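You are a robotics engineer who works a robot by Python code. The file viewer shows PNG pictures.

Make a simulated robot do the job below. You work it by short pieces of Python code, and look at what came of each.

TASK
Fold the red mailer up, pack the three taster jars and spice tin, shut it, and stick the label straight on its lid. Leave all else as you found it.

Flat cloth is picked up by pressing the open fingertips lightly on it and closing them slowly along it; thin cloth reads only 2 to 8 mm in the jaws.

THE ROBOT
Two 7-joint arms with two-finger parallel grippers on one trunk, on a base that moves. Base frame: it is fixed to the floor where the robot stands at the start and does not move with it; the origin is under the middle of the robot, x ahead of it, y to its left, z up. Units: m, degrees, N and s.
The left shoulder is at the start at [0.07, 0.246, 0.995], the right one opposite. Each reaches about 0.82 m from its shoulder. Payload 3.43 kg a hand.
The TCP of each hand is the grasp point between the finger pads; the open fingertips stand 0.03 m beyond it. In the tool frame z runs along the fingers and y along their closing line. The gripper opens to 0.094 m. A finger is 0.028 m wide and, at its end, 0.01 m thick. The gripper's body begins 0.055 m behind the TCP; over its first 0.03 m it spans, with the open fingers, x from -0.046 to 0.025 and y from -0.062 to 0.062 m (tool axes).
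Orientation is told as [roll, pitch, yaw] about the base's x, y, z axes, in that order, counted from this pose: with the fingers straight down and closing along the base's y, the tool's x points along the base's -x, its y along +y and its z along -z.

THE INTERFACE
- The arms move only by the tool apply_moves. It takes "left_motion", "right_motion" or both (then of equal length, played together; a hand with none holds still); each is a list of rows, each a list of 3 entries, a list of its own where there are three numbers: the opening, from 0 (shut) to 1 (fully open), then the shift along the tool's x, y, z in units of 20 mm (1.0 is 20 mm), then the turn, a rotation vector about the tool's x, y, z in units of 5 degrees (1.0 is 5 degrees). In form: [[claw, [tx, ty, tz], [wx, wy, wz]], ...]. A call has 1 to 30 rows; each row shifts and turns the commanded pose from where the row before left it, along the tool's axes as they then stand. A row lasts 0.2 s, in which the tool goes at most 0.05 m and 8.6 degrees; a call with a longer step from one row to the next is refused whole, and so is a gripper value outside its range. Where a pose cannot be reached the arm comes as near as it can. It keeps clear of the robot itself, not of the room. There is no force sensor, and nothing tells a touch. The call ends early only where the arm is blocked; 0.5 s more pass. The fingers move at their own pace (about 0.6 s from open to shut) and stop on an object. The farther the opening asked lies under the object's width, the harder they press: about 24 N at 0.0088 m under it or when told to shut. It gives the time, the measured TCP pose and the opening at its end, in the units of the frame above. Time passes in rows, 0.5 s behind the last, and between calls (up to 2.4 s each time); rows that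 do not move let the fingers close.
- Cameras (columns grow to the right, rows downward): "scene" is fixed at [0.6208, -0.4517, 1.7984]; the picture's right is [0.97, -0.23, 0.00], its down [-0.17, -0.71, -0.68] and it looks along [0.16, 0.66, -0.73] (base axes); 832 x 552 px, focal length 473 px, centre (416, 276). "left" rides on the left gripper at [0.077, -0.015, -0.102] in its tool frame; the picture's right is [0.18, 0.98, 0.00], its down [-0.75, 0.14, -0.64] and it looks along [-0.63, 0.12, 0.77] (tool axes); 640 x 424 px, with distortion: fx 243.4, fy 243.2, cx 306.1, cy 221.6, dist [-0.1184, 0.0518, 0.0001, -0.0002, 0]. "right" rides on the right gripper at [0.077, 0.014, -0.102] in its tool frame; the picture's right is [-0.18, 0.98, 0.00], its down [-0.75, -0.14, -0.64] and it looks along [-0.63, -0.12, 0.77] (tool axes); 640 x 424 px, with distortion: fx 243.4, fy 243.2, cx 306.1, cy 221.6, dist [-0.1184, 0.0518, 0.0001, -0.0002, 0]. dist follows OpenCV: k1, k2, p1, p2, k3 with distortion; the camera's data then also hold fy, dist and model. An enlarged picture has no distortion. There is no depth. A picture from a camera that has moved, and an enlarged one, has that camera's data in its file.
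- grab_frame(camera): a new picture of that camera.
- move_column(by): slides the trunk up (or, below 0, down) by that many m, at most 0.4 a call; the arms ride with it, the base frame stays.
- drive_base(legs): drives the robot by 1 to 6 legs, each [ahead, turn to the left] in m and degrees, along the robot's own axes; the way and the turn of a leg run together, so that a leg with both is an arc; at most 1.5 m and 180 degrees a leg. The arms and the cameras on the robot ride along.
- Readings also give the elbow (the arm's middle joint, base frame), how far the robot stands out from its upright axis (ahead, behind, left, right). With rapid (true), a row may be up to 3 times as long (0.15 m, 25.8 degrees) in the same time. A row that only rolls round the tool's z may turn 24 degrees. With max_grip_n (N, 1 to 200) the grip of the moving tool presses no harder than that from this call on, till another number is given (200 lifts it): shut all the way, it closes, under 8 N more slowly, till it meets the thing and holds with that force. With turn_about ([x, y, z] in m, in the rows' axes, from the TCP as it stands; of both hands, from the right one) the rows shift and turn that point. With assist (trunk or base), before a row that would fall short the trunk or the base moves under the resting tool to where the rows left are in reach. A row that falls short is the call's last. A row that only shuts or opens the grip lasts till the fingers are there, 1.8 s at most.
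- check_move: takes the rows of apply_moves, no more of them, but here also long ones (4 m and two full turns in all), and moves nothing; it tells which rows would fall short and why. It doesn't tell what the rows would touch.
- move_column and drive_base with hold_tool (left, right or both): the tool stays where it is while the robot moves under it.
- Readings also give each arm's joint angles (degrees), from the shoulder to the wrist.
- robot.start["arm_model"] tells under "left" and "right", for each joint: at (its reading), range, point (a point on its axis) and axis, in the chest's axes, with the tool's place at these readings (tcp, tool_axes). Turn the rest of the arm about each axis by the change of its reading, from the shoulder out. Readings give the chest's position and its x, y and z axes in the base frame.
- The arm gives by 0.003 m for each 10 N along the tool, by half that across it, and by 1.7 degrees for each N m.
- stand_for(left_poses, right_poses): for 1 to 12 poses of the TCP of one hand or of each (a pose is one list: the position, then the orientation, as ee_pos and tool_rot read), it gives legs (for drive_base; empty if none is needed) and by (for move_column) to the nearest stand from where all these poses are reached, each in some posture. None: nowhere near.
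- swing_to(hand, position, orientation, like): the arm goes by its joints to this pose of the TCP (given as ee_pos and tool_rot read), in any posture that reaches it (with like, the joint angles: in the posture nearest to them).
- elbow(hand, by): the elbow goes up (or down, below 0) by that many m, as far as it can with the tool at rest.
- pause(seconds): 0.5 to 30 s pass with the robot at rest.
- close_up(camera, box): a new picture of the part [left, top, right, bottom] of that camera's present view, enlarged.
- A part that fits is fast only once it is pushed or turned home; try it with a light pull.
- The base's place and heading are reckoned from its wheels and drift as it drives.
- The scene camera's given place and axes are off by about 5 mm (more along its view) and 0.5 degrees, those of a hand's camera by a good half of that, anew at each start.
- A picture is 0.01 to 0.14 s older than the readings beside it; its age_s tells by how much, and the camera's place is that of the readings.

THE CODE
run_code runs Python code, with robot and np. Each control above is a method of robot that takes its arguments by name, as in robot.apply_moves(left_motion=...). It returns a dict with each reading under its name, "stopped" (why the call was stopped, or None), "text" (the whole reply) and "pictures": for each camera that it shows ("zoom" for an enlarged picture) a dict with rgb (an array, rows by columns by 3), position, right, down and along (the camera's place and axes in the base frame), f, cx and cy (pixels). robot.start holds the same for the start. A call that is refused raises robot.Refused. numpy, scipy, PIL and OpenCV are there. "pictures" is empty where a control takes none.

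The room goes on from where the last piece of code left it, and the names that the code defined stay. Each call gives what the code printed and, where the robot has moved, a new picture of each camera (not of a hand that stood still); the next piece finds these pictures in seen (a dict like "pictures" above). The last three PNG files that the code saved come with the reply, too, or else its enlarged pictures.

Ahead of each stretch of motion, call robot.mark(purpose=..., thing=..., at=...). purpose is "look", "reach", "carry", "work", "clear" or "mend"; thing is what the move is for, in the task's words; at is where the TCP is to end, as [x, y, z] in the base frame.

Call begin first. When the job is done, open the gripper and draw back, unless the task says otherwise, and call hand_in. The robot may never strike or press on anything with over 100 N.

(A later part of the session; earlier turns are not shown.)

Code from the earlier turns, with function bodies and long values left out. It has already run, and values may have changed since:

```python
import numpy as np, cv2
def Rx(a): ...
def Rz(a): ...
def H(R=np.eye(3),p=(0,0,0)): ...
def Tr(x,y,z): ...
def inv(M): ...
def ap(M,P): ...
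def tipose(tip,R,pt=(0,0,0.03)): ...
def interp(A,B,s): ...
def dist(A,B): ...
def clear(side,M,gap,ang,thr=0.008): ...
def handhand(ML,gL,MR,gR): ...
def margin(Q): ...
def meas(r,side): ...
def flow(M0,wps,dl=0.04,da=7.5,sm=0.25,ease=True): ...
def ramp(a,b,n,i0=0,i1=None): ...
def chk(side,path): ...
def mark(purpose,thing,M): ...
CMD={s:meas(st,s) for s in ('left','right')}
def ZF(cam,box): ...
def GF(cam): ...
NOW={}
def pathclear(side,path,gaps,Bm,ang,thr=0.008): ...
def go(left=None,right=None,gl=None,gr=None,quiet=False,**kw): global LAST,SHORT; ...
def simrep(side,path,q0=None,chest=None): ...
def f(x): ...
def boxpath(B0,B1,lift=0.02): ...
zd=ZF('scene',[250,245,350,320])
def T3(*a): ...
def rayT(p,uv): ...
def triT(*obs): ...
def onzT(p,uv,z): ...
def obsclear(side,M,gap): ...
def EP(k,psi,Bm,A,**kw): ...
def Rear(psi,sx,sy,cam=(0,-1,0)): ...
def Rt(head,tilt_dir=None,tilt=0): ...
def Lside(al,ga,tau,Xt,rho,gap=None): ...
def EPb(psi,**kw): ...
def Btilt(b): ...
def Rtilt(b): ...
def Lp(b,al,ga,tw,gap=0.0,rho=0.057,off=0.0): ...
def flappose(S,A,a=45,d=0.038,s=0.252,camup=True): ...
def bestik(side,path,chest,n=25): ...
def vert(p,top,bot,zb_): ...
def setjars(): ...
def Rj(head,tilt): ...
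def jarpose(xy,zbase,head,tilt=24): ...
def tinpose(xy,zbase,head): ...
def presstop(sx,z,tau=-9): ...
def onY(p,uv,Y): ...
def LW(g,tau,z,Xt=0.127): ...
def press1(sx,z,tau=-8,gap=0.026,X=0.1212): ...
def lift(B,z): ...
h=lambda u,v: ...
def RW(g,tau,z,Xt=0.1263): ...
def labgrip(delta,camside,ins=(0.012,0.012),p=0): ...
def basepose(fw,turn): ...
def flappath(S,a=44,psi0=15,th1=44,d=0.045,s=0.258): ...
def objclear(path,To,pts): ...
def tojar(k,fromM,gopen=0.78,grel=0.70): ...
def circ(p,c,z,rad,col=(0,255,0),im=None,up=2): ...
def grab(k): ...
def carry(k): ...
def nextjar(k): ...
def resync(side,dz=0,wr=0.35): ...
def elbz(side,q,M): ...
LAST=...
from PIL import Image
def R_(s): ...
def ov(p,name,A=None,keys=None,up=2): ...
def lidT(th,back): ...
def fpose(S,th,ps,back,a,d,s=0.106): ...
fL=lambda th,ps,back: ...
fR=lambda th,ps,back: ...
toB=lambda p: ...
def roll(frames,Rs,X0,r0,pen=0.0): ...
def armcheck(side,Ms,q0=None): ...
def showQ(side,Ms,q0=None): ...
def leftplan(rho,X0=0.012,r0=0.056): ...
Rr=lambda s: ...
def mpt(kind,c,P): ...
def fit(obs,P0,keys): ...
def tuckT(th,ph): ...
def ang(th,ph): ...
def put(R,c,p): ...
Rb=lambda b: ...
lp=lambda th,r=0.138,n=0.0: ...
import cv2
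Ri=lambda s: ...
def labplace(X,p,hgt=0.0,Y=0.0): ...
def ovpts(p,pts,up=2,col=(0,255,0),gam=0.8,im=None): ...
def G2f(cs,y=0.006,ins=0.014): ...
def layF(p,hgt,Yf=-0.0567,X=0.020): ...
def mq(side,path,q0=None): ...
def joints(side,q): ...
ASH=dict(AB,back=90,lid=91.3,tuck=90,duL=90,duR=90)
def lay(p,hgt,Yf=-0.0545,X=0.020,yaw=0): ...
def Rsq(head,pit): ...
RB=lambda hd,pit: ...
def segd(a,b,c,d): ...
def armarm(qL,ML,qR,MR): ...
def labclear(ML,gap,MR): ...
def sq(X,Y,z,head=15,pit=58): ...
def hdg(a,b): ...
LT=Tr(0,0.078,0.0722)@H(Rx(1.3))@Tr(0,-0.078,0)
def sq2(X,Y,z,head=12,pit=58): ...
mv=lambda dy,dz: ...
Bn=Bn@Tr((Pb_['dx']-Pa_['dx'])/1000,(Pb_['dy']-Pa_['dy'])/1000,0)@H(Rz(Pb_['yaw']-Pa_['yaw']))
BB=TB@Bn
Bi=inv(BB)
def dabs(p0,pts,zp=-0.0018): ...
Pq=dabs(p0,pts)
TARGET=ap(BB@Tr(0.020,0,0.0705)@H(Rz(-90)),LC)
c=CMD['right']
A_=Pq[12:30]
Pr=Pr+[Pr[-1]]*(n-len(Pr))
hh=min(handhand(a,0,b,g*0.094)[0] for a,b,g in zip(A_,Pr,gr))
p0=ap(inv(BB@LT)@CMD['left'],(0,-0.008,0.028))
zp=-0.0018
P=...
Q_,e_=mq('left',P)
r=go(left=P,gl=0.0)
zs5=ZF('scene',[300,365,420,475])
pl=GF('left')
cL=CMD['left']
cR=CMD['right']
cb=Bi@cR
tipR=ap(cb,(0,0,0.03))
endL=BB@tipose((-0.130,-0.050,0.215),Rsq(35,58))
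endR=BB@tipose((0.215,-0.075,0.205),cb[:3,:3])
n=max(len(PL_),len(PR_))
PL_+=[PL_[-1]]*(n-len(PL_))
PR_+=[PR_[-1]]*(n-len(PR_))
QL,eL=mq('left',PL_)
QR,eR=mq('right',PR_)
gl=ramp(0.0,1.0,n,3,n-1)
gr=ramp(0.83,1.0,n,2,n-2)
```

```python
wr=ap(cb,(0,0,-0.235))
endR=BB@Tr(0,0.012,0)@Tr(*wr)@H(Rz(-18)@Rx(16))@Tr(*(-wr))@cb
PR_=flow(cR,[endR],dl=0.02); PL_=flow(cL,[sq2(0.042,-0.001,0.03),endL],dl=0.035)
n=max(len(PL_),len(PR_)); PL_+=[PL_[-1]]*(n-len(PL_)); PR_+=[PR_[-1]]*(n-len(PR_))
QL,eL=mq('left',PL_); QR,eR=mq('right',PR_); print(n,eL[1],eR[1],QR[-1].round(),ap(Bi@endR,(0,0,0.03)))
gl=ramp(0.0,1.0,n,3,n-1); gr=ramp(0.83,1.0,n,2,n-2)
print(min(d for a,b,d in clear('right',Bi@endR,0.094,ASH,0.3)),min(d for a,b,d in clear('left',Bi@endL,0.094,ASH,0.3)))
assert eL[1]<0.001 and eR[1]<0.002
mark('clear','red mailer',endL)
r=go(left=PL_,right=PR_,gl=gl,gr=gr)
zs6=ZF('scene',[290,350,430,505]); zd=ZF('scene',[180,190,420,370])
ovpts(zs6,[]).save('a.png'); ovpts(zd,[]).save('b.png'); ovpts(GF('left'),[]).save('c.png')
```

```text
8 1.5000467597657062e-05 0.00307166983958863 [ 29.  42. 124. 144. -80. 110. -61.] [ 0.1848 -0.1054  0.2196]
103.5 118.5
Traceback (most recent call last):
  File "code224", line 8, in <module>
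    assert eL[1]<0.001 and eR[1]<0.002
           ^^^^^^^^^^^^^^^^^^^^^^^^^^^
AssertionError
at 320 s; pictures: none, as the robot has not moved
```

```python
endR=BB@Tr(-0.005,0.025,-0.005)@Tr(*wr)@H(Rz(-20)@Rx(17))@Tr(*(-wr))@cb
PR_=flow(cR,[endR],dl=0.02); PL_=flow(cL,[sq2(0.042,-0.001,0.03),endL],dl=0.035)
n=max(len(PL_),len(PR_)); PL_+=[PL_[-1]]*(n-len(PL_)); PR_+=[PR_[-1]]*(n-len(PR_))
QL,eL=mq('left',PL_); QR,eR=mq('right',PR_); print(n,eL[1],eR[1],QR[:,3].round(),ap(Bi@endR,(0,0,0.03)))
gl=ramp(0.0,1.0,n,3,n-1); gr=ramp(0.83,1.0,n,2,n-2)
print([min(d for a,b,d in clear('right',Bi@m,g*0.094,ASH,0.3)) for m,g in zip(PR_,gr)])
assert eL[1]<0.001 and eR[1]<0.004
mark('clear','red mailer',endL)
r=go(left=PL_,right=PR_,gl=gl,gr=gr)
zs6=ZF('scene',[290,350,430,505]); zd=ZF('scene',[180,190,420,370])
ovpts(zs6,[]).save('a.png'); ovpts(zd,[]).save('b.png'); ovpts(GF('left'),[]).save('c.png')
```

```text
8 1.5000467597657062e-05 0.0001362225246051945 [144. 144. 144. 143. 143. 142. 142. 142.] [ 0.1886 -0.0949  0.2192]
[np.float64(49.9), np.float64(54.6), np.float64(59.2), np.float64(68.1), np.float64(80.9), np.float64(93.3), np.float64(99.8), np.float64(99.8)]
left T [-219.4  -66.   240.3] err(T axes) ee [-1.3 -2.   0.8] cam [-0.5 -1.5 -0.8] deg [-0.1 -0.1  0. ] gap 0.0939 q [128  54  65 104 -42 -70 -83]
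right T [  29.  -282.4  215.1] err(T axes) ee [-0.9  1.5  0.4] cam [-0.2  1.2 -0.5] deg [-0.2 -0.   0.1] gap 0.0939 q [ 30  42 124 142 -81 110 -60]
t 321.8 chest z 1.0958 stopped None
at 322 s; pictures: scene, right, left, a.png, b.png, c.png
```

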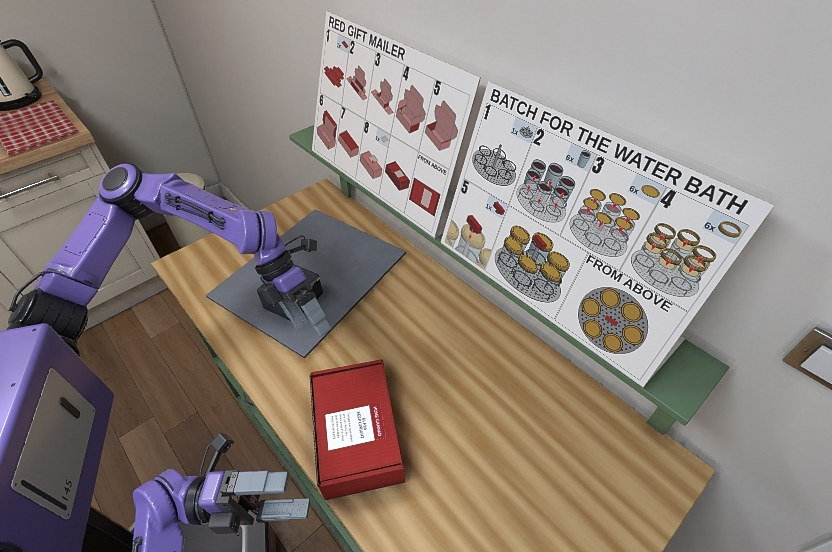

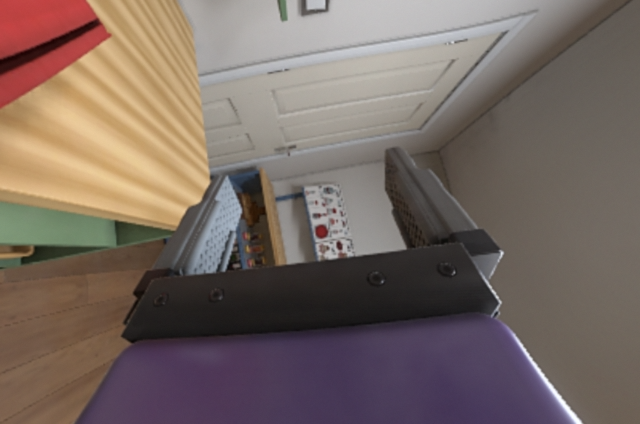

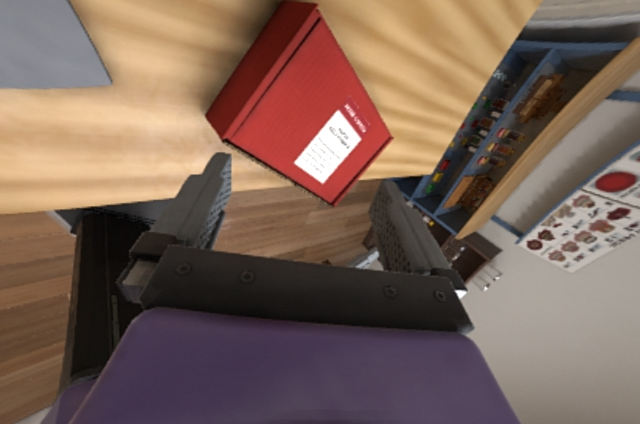

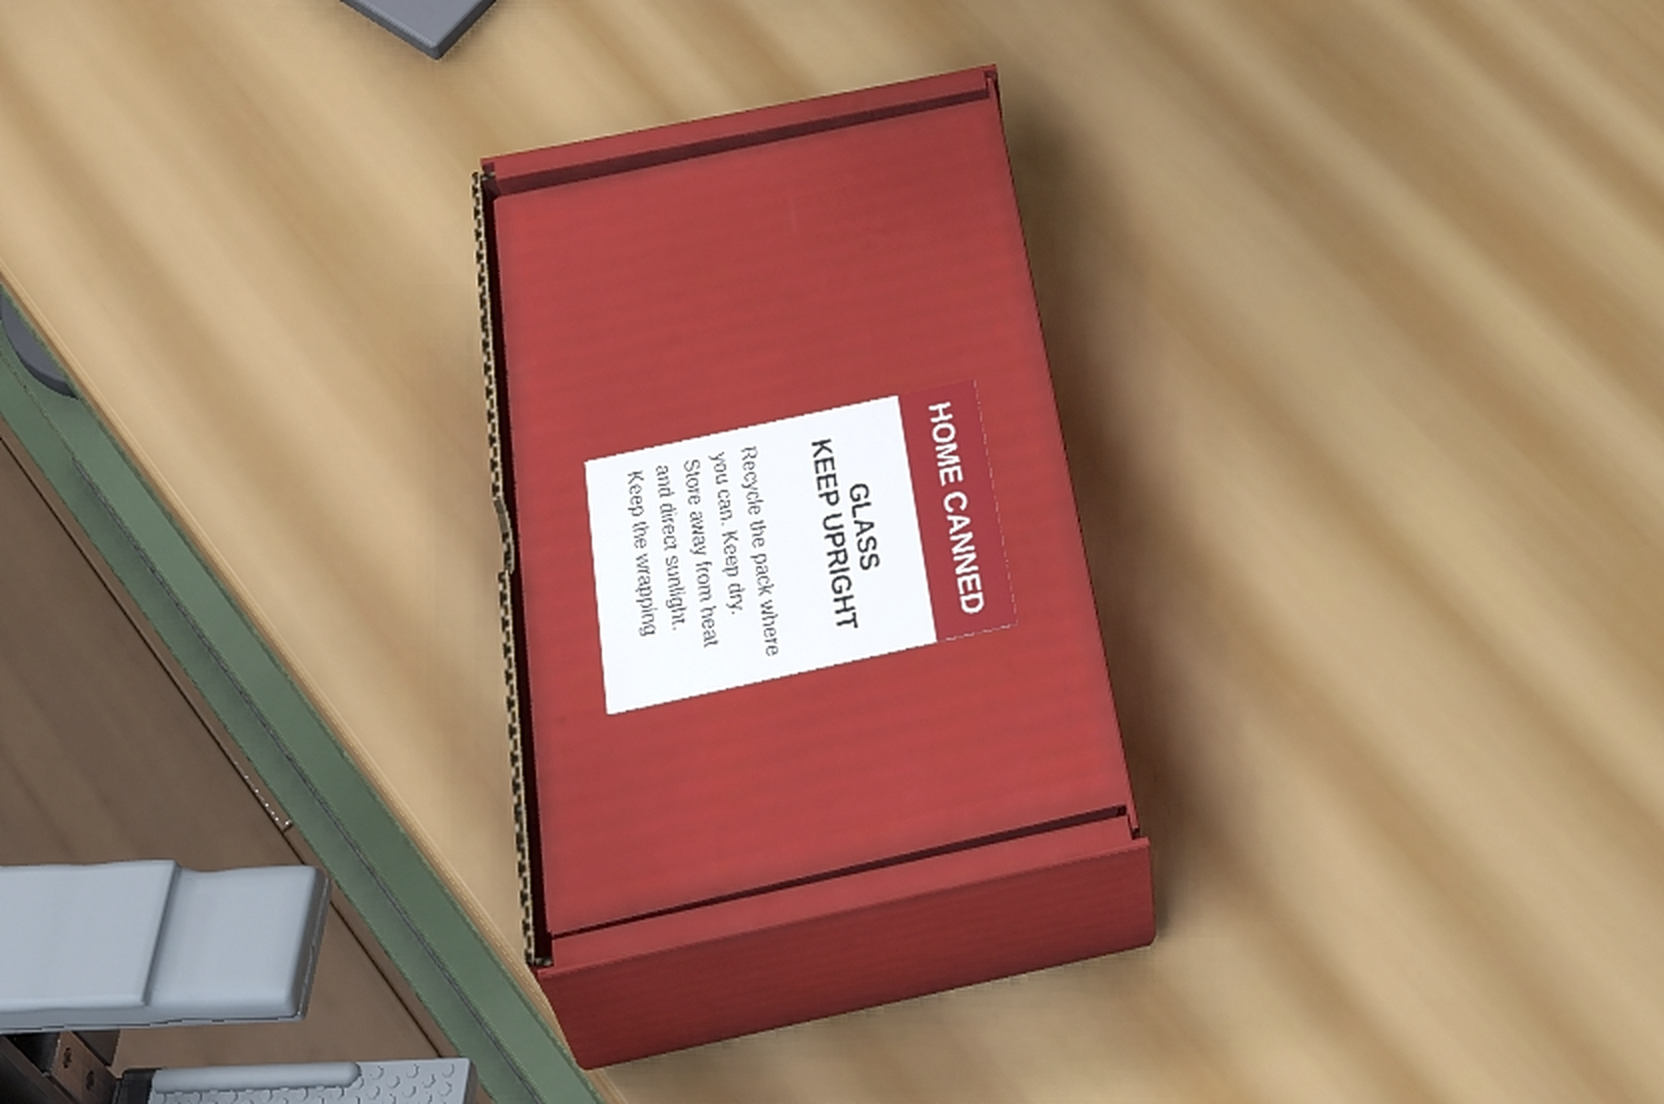

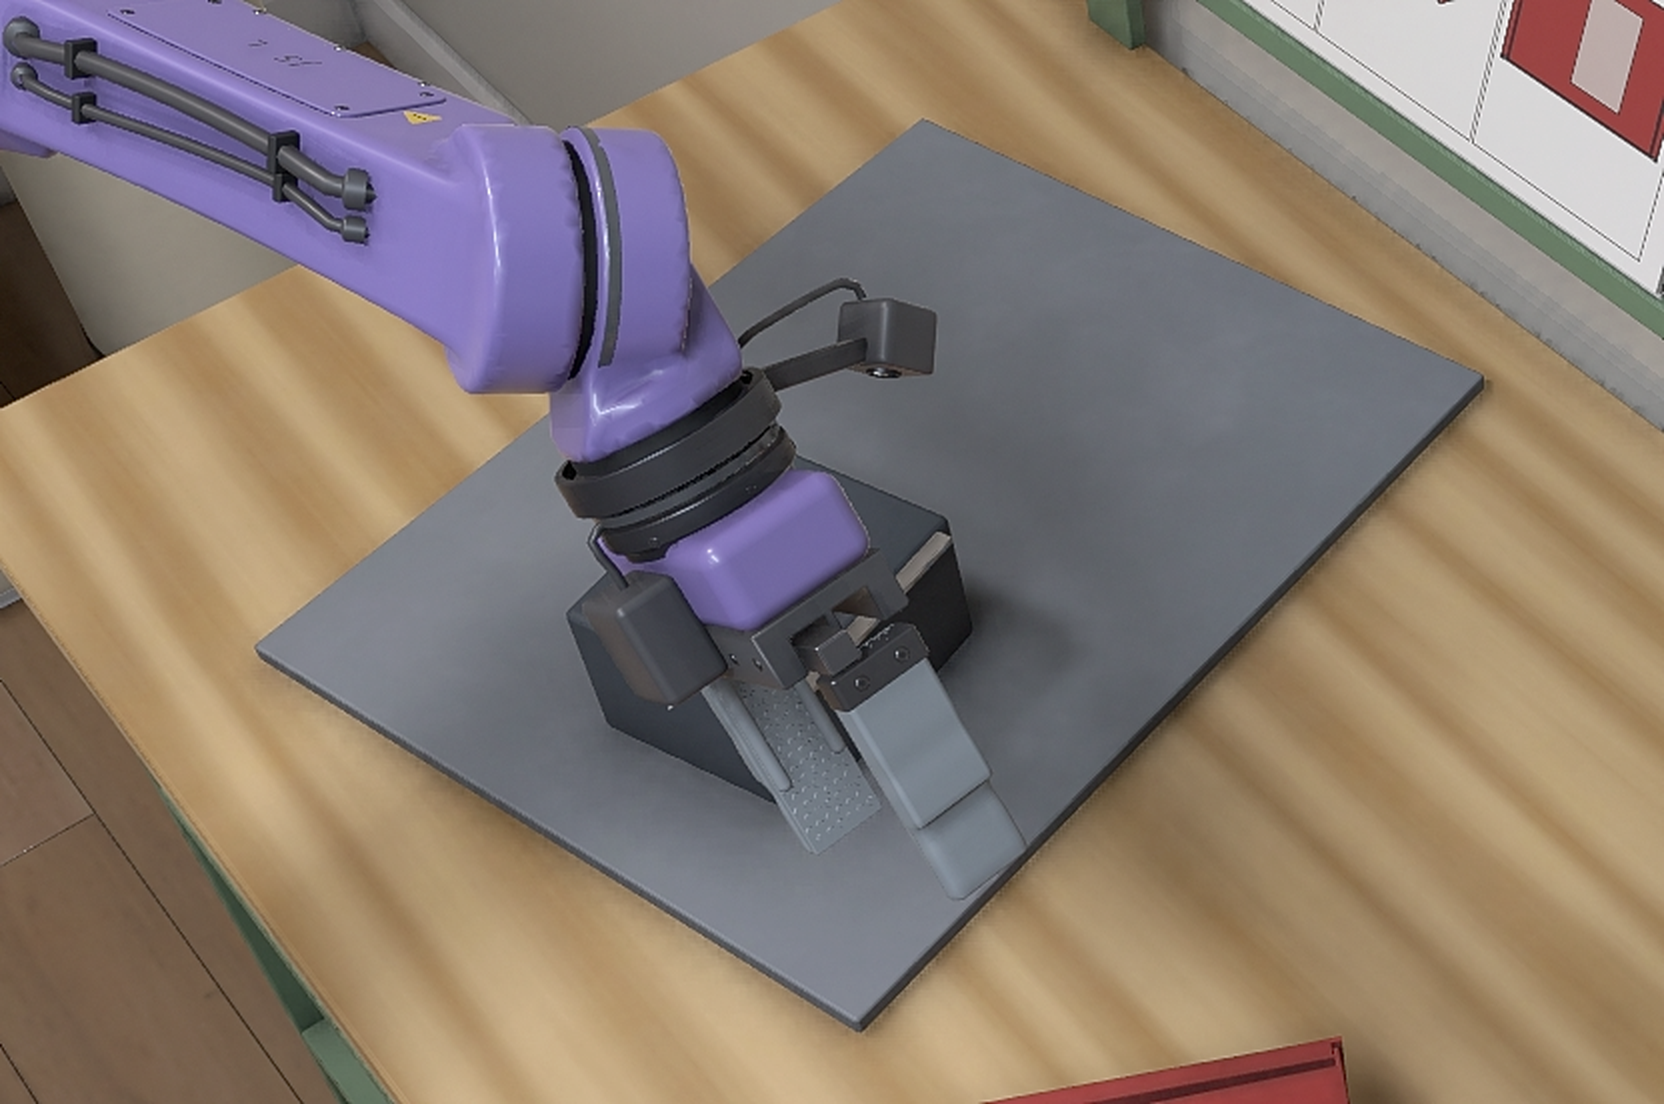

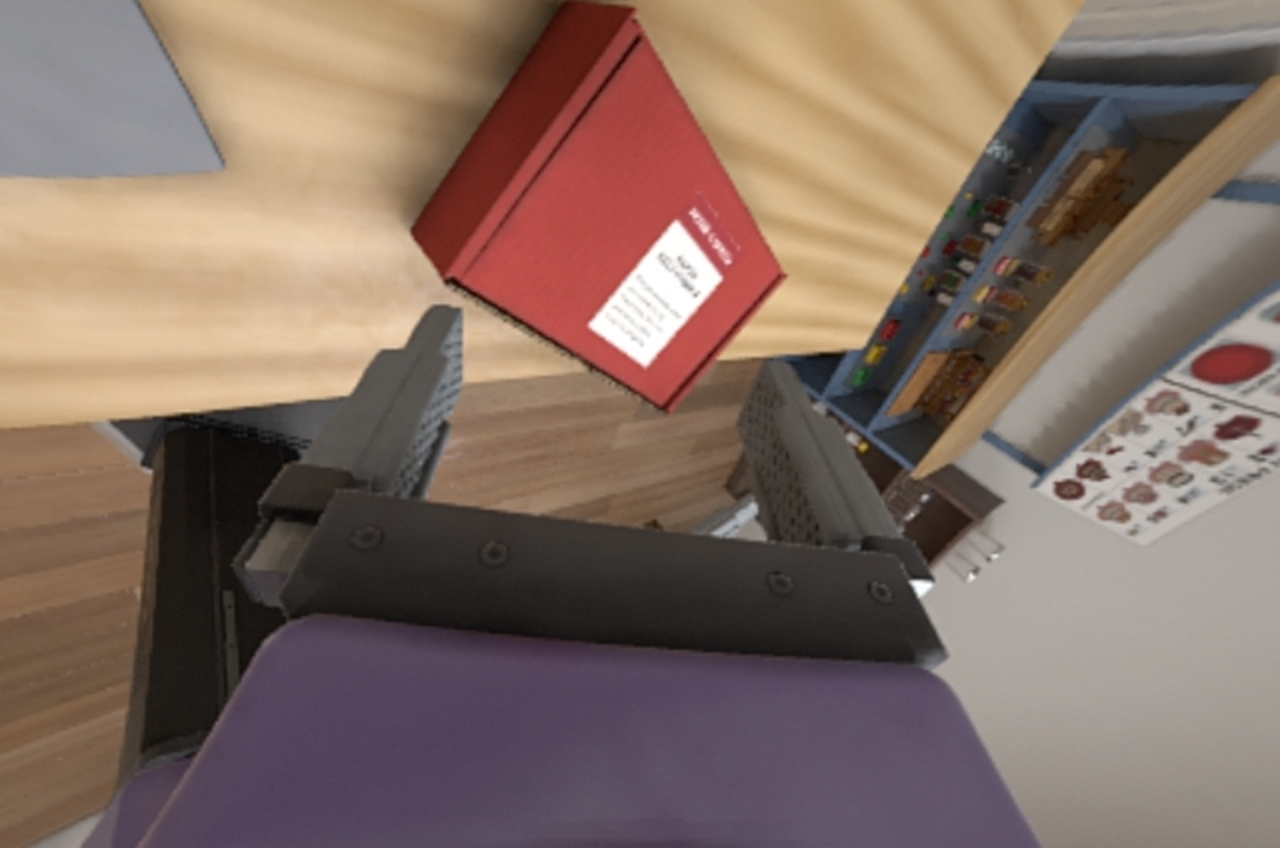

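```python
lab=[toB(onzT(zs6,h(*uv),z)) for uv,z in (((585,461),0.0696),((608,715),0.0696),((975,380),0.0722),((1016,626),0.0722))]
lid=[toB(onzT(zs6,h(*uv),z)) for uv,z in (((494,199),0.0686),((549,932),0.0686),((993,100),0.0722),((1127,801),0.0722))]
print(np.round(lab,1),np.round(lid,1))
print('label',hdg(lab[0],lab[1]),hdg(lab[0],lab[2])-90,hdg(lab[1],lab[3])-90,'lid',hdg(lid[0],lid[1]),hdg(lid[2],lid[3]),hdg(lid[0],lid[2])-90,hdg(lid[1],lid[3])-90)
print('front right corner, table frame',onzT(zs6,h(581,1067),-0.0023))
r=robot.pause(seconds=4); LAST=r
zs7=ZF('scene',[290,350,430,505])
d=np.abs(cv2.GaussianBlur(zs7['rgb'].astype(float),(0,0),1.5)-cv2.GaussianBlur(zs6['rgb'].astype(float),(0,0),1.5)).max(2); print('change over 4 s',np.percentile(d,[50,99,99.9]),d[:,230:600].max())
s0=robot.start['pictures']['scene']['rgb']; s1=GF('scene')['rgb']
Image.fromarray(np.vstack([s0,s1])).resize((1248,1656),Image.LANCZOS).save('a.png'); ovpts(zs7,[]).save('b.png')
```

```text
[[-18.3 -58.   69.6]
 [ 57.7 -58.1  69.6]
 [-17.8  55.5  72.2]
 [ 58.   54.6  72.2]] [[-111.   -78.    68.6]
 [ 111.7  -78.3   68.6]
 [-110.3   76.2   72.2]
 [ 112.    75.4   72.2]]
label -0.07022960035188654 -0.24657510381354086 -0.16907719687016254 lid -0.07186437914892985 -0.21988118494969094 -0.2298484275586219 -0.10201528782552316
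front right corner, table frame [-0.0006 -0.2172 -0.0023]
change over 4 s [0.4846 1.6533 7.6455] 10.313343058852567
at 326 s; pictures: scene, a.png, b.png
```

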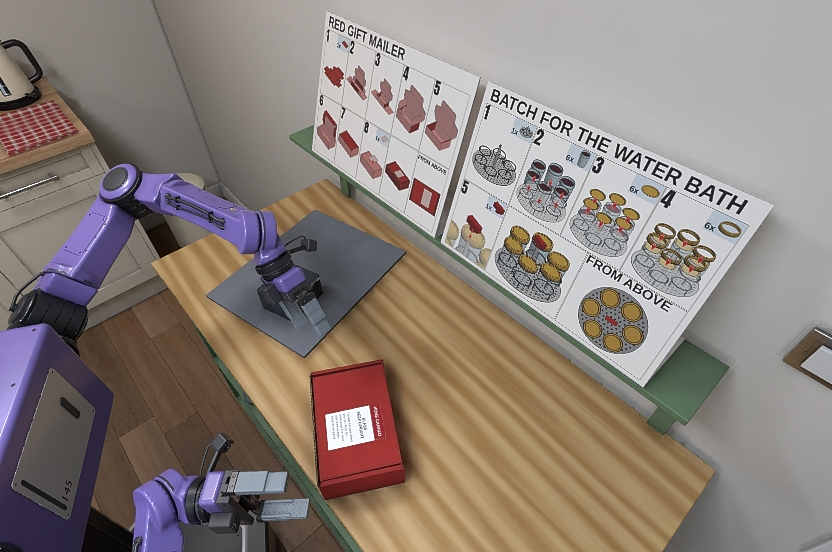

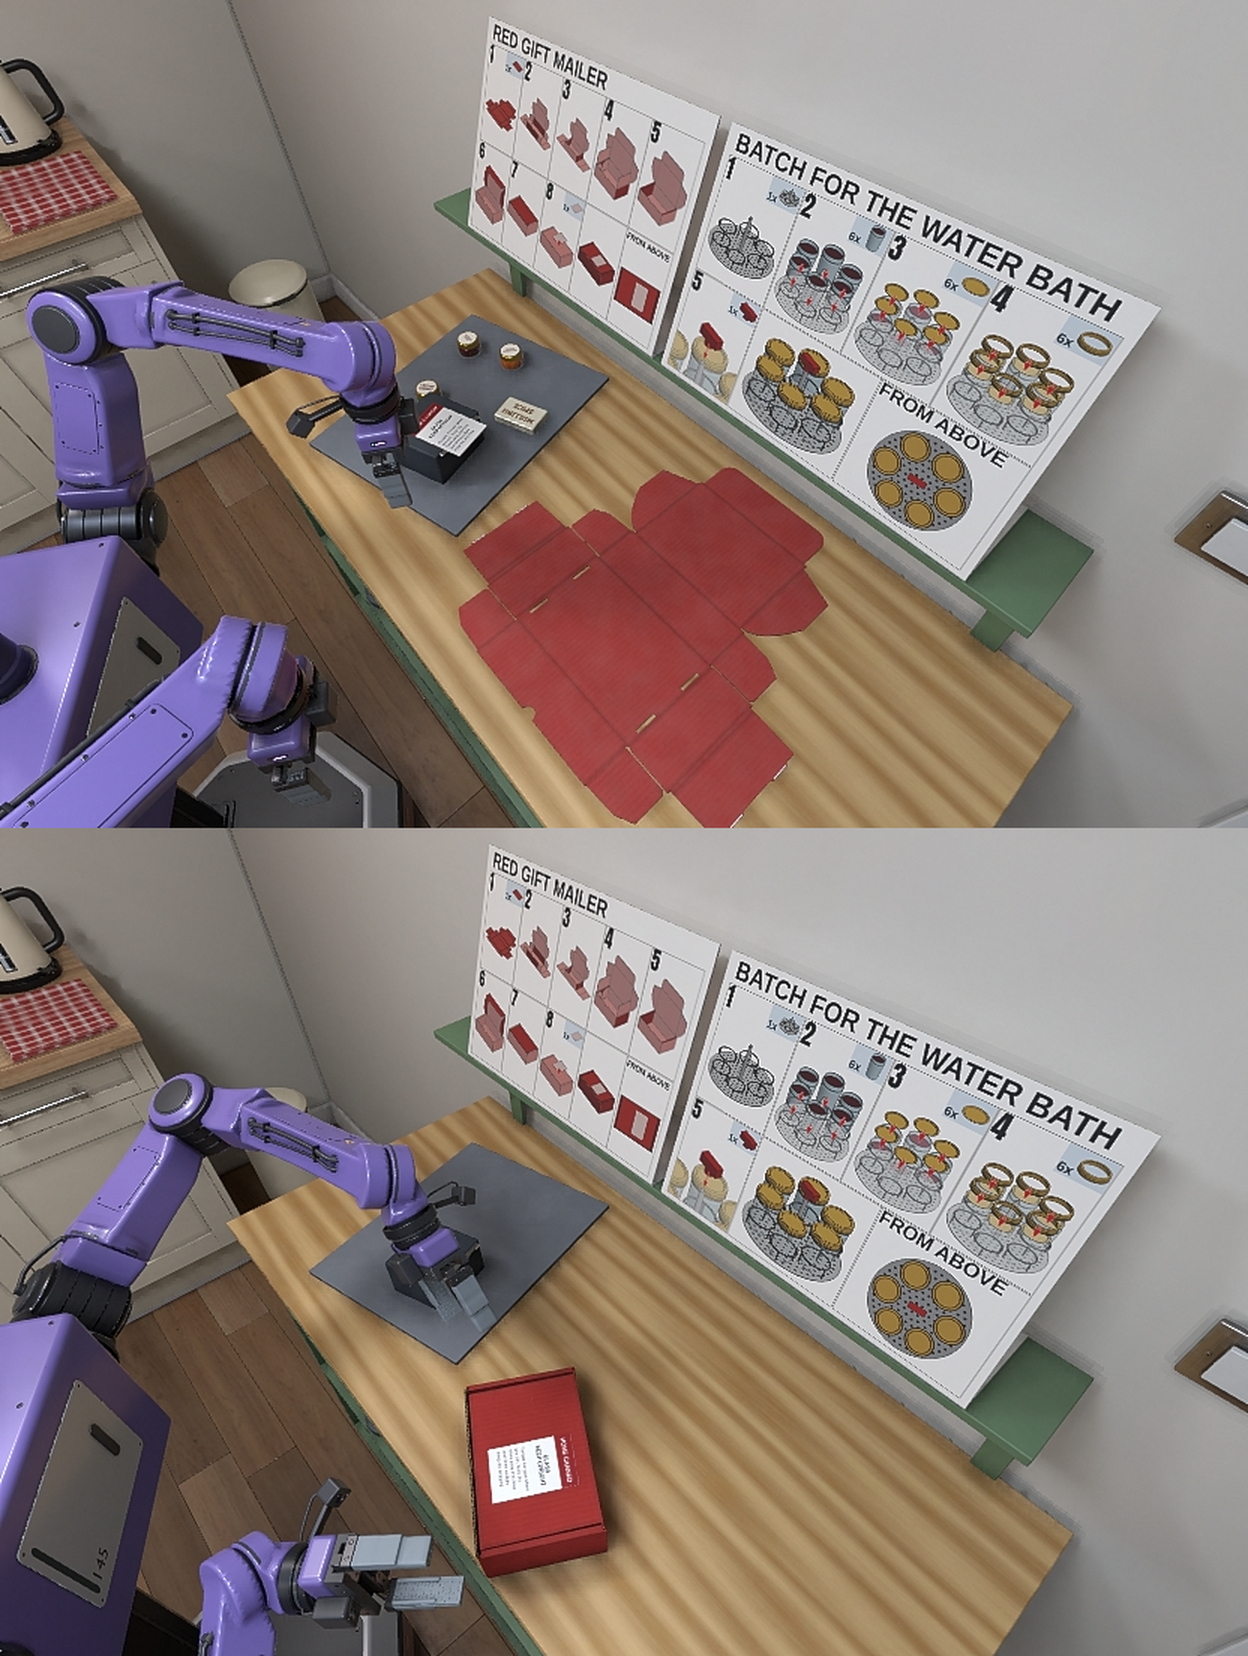

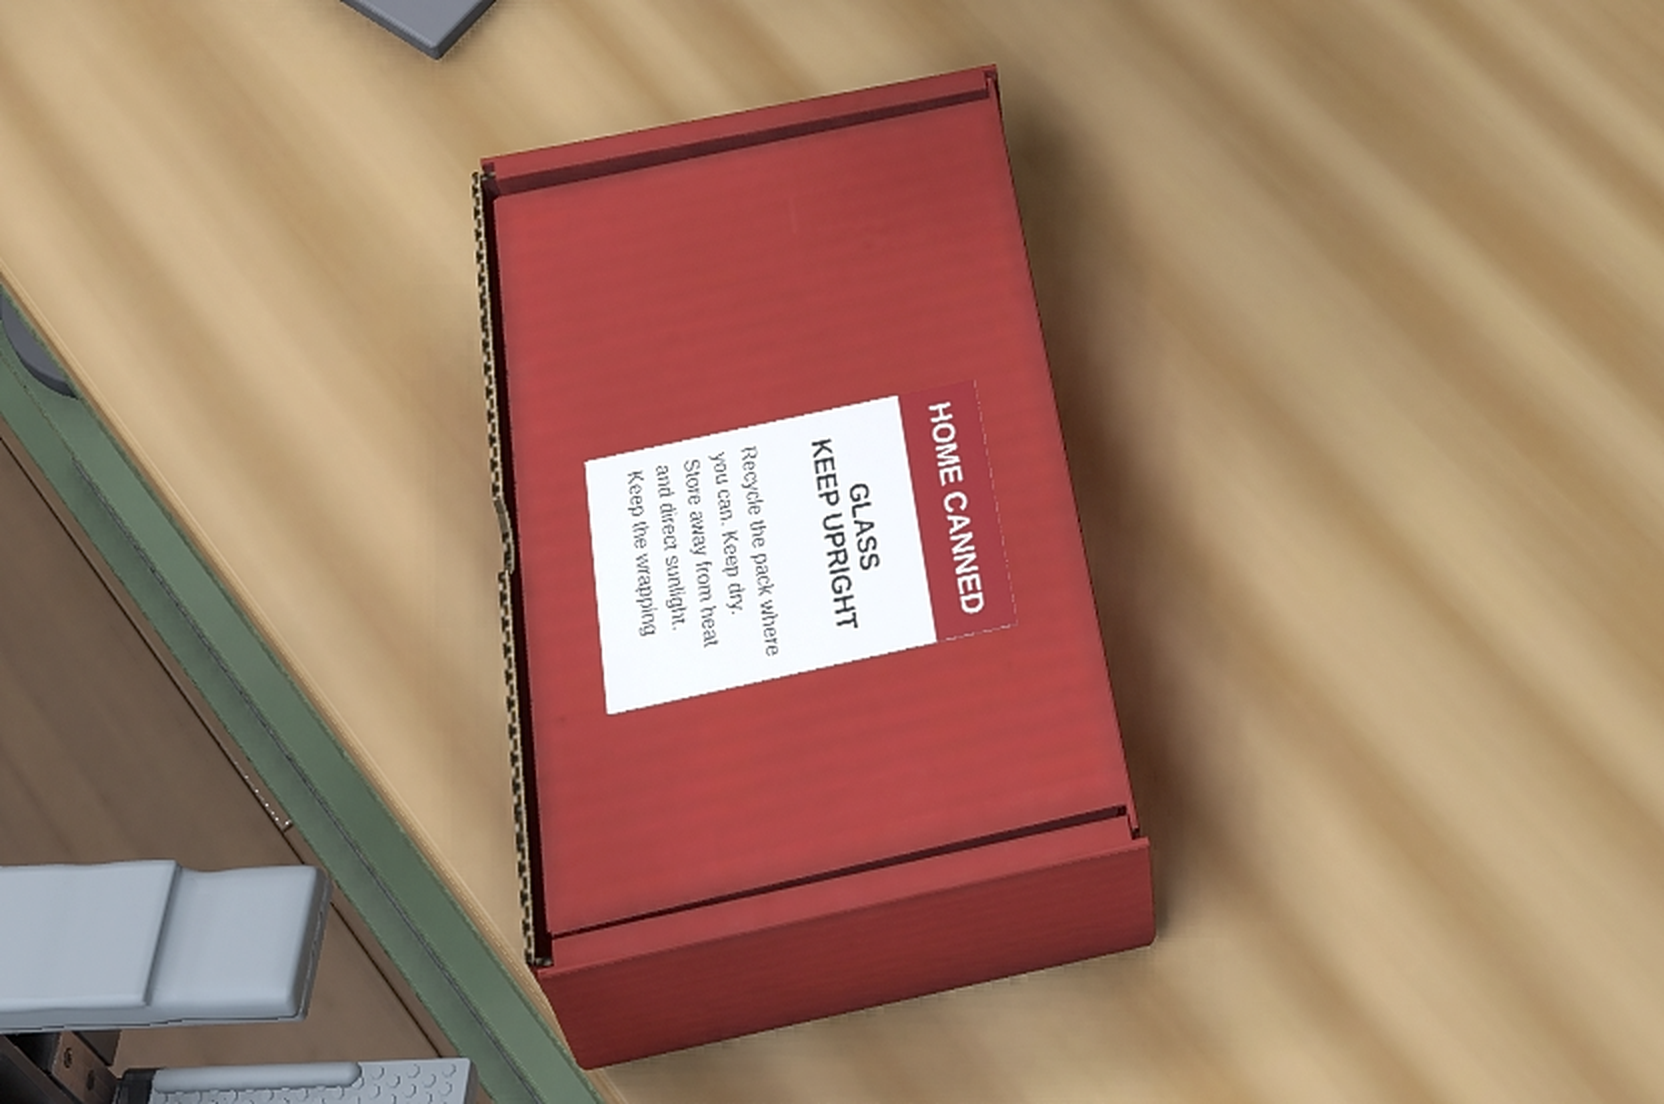

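Request:
hand_in()

```text
Handed in.
```

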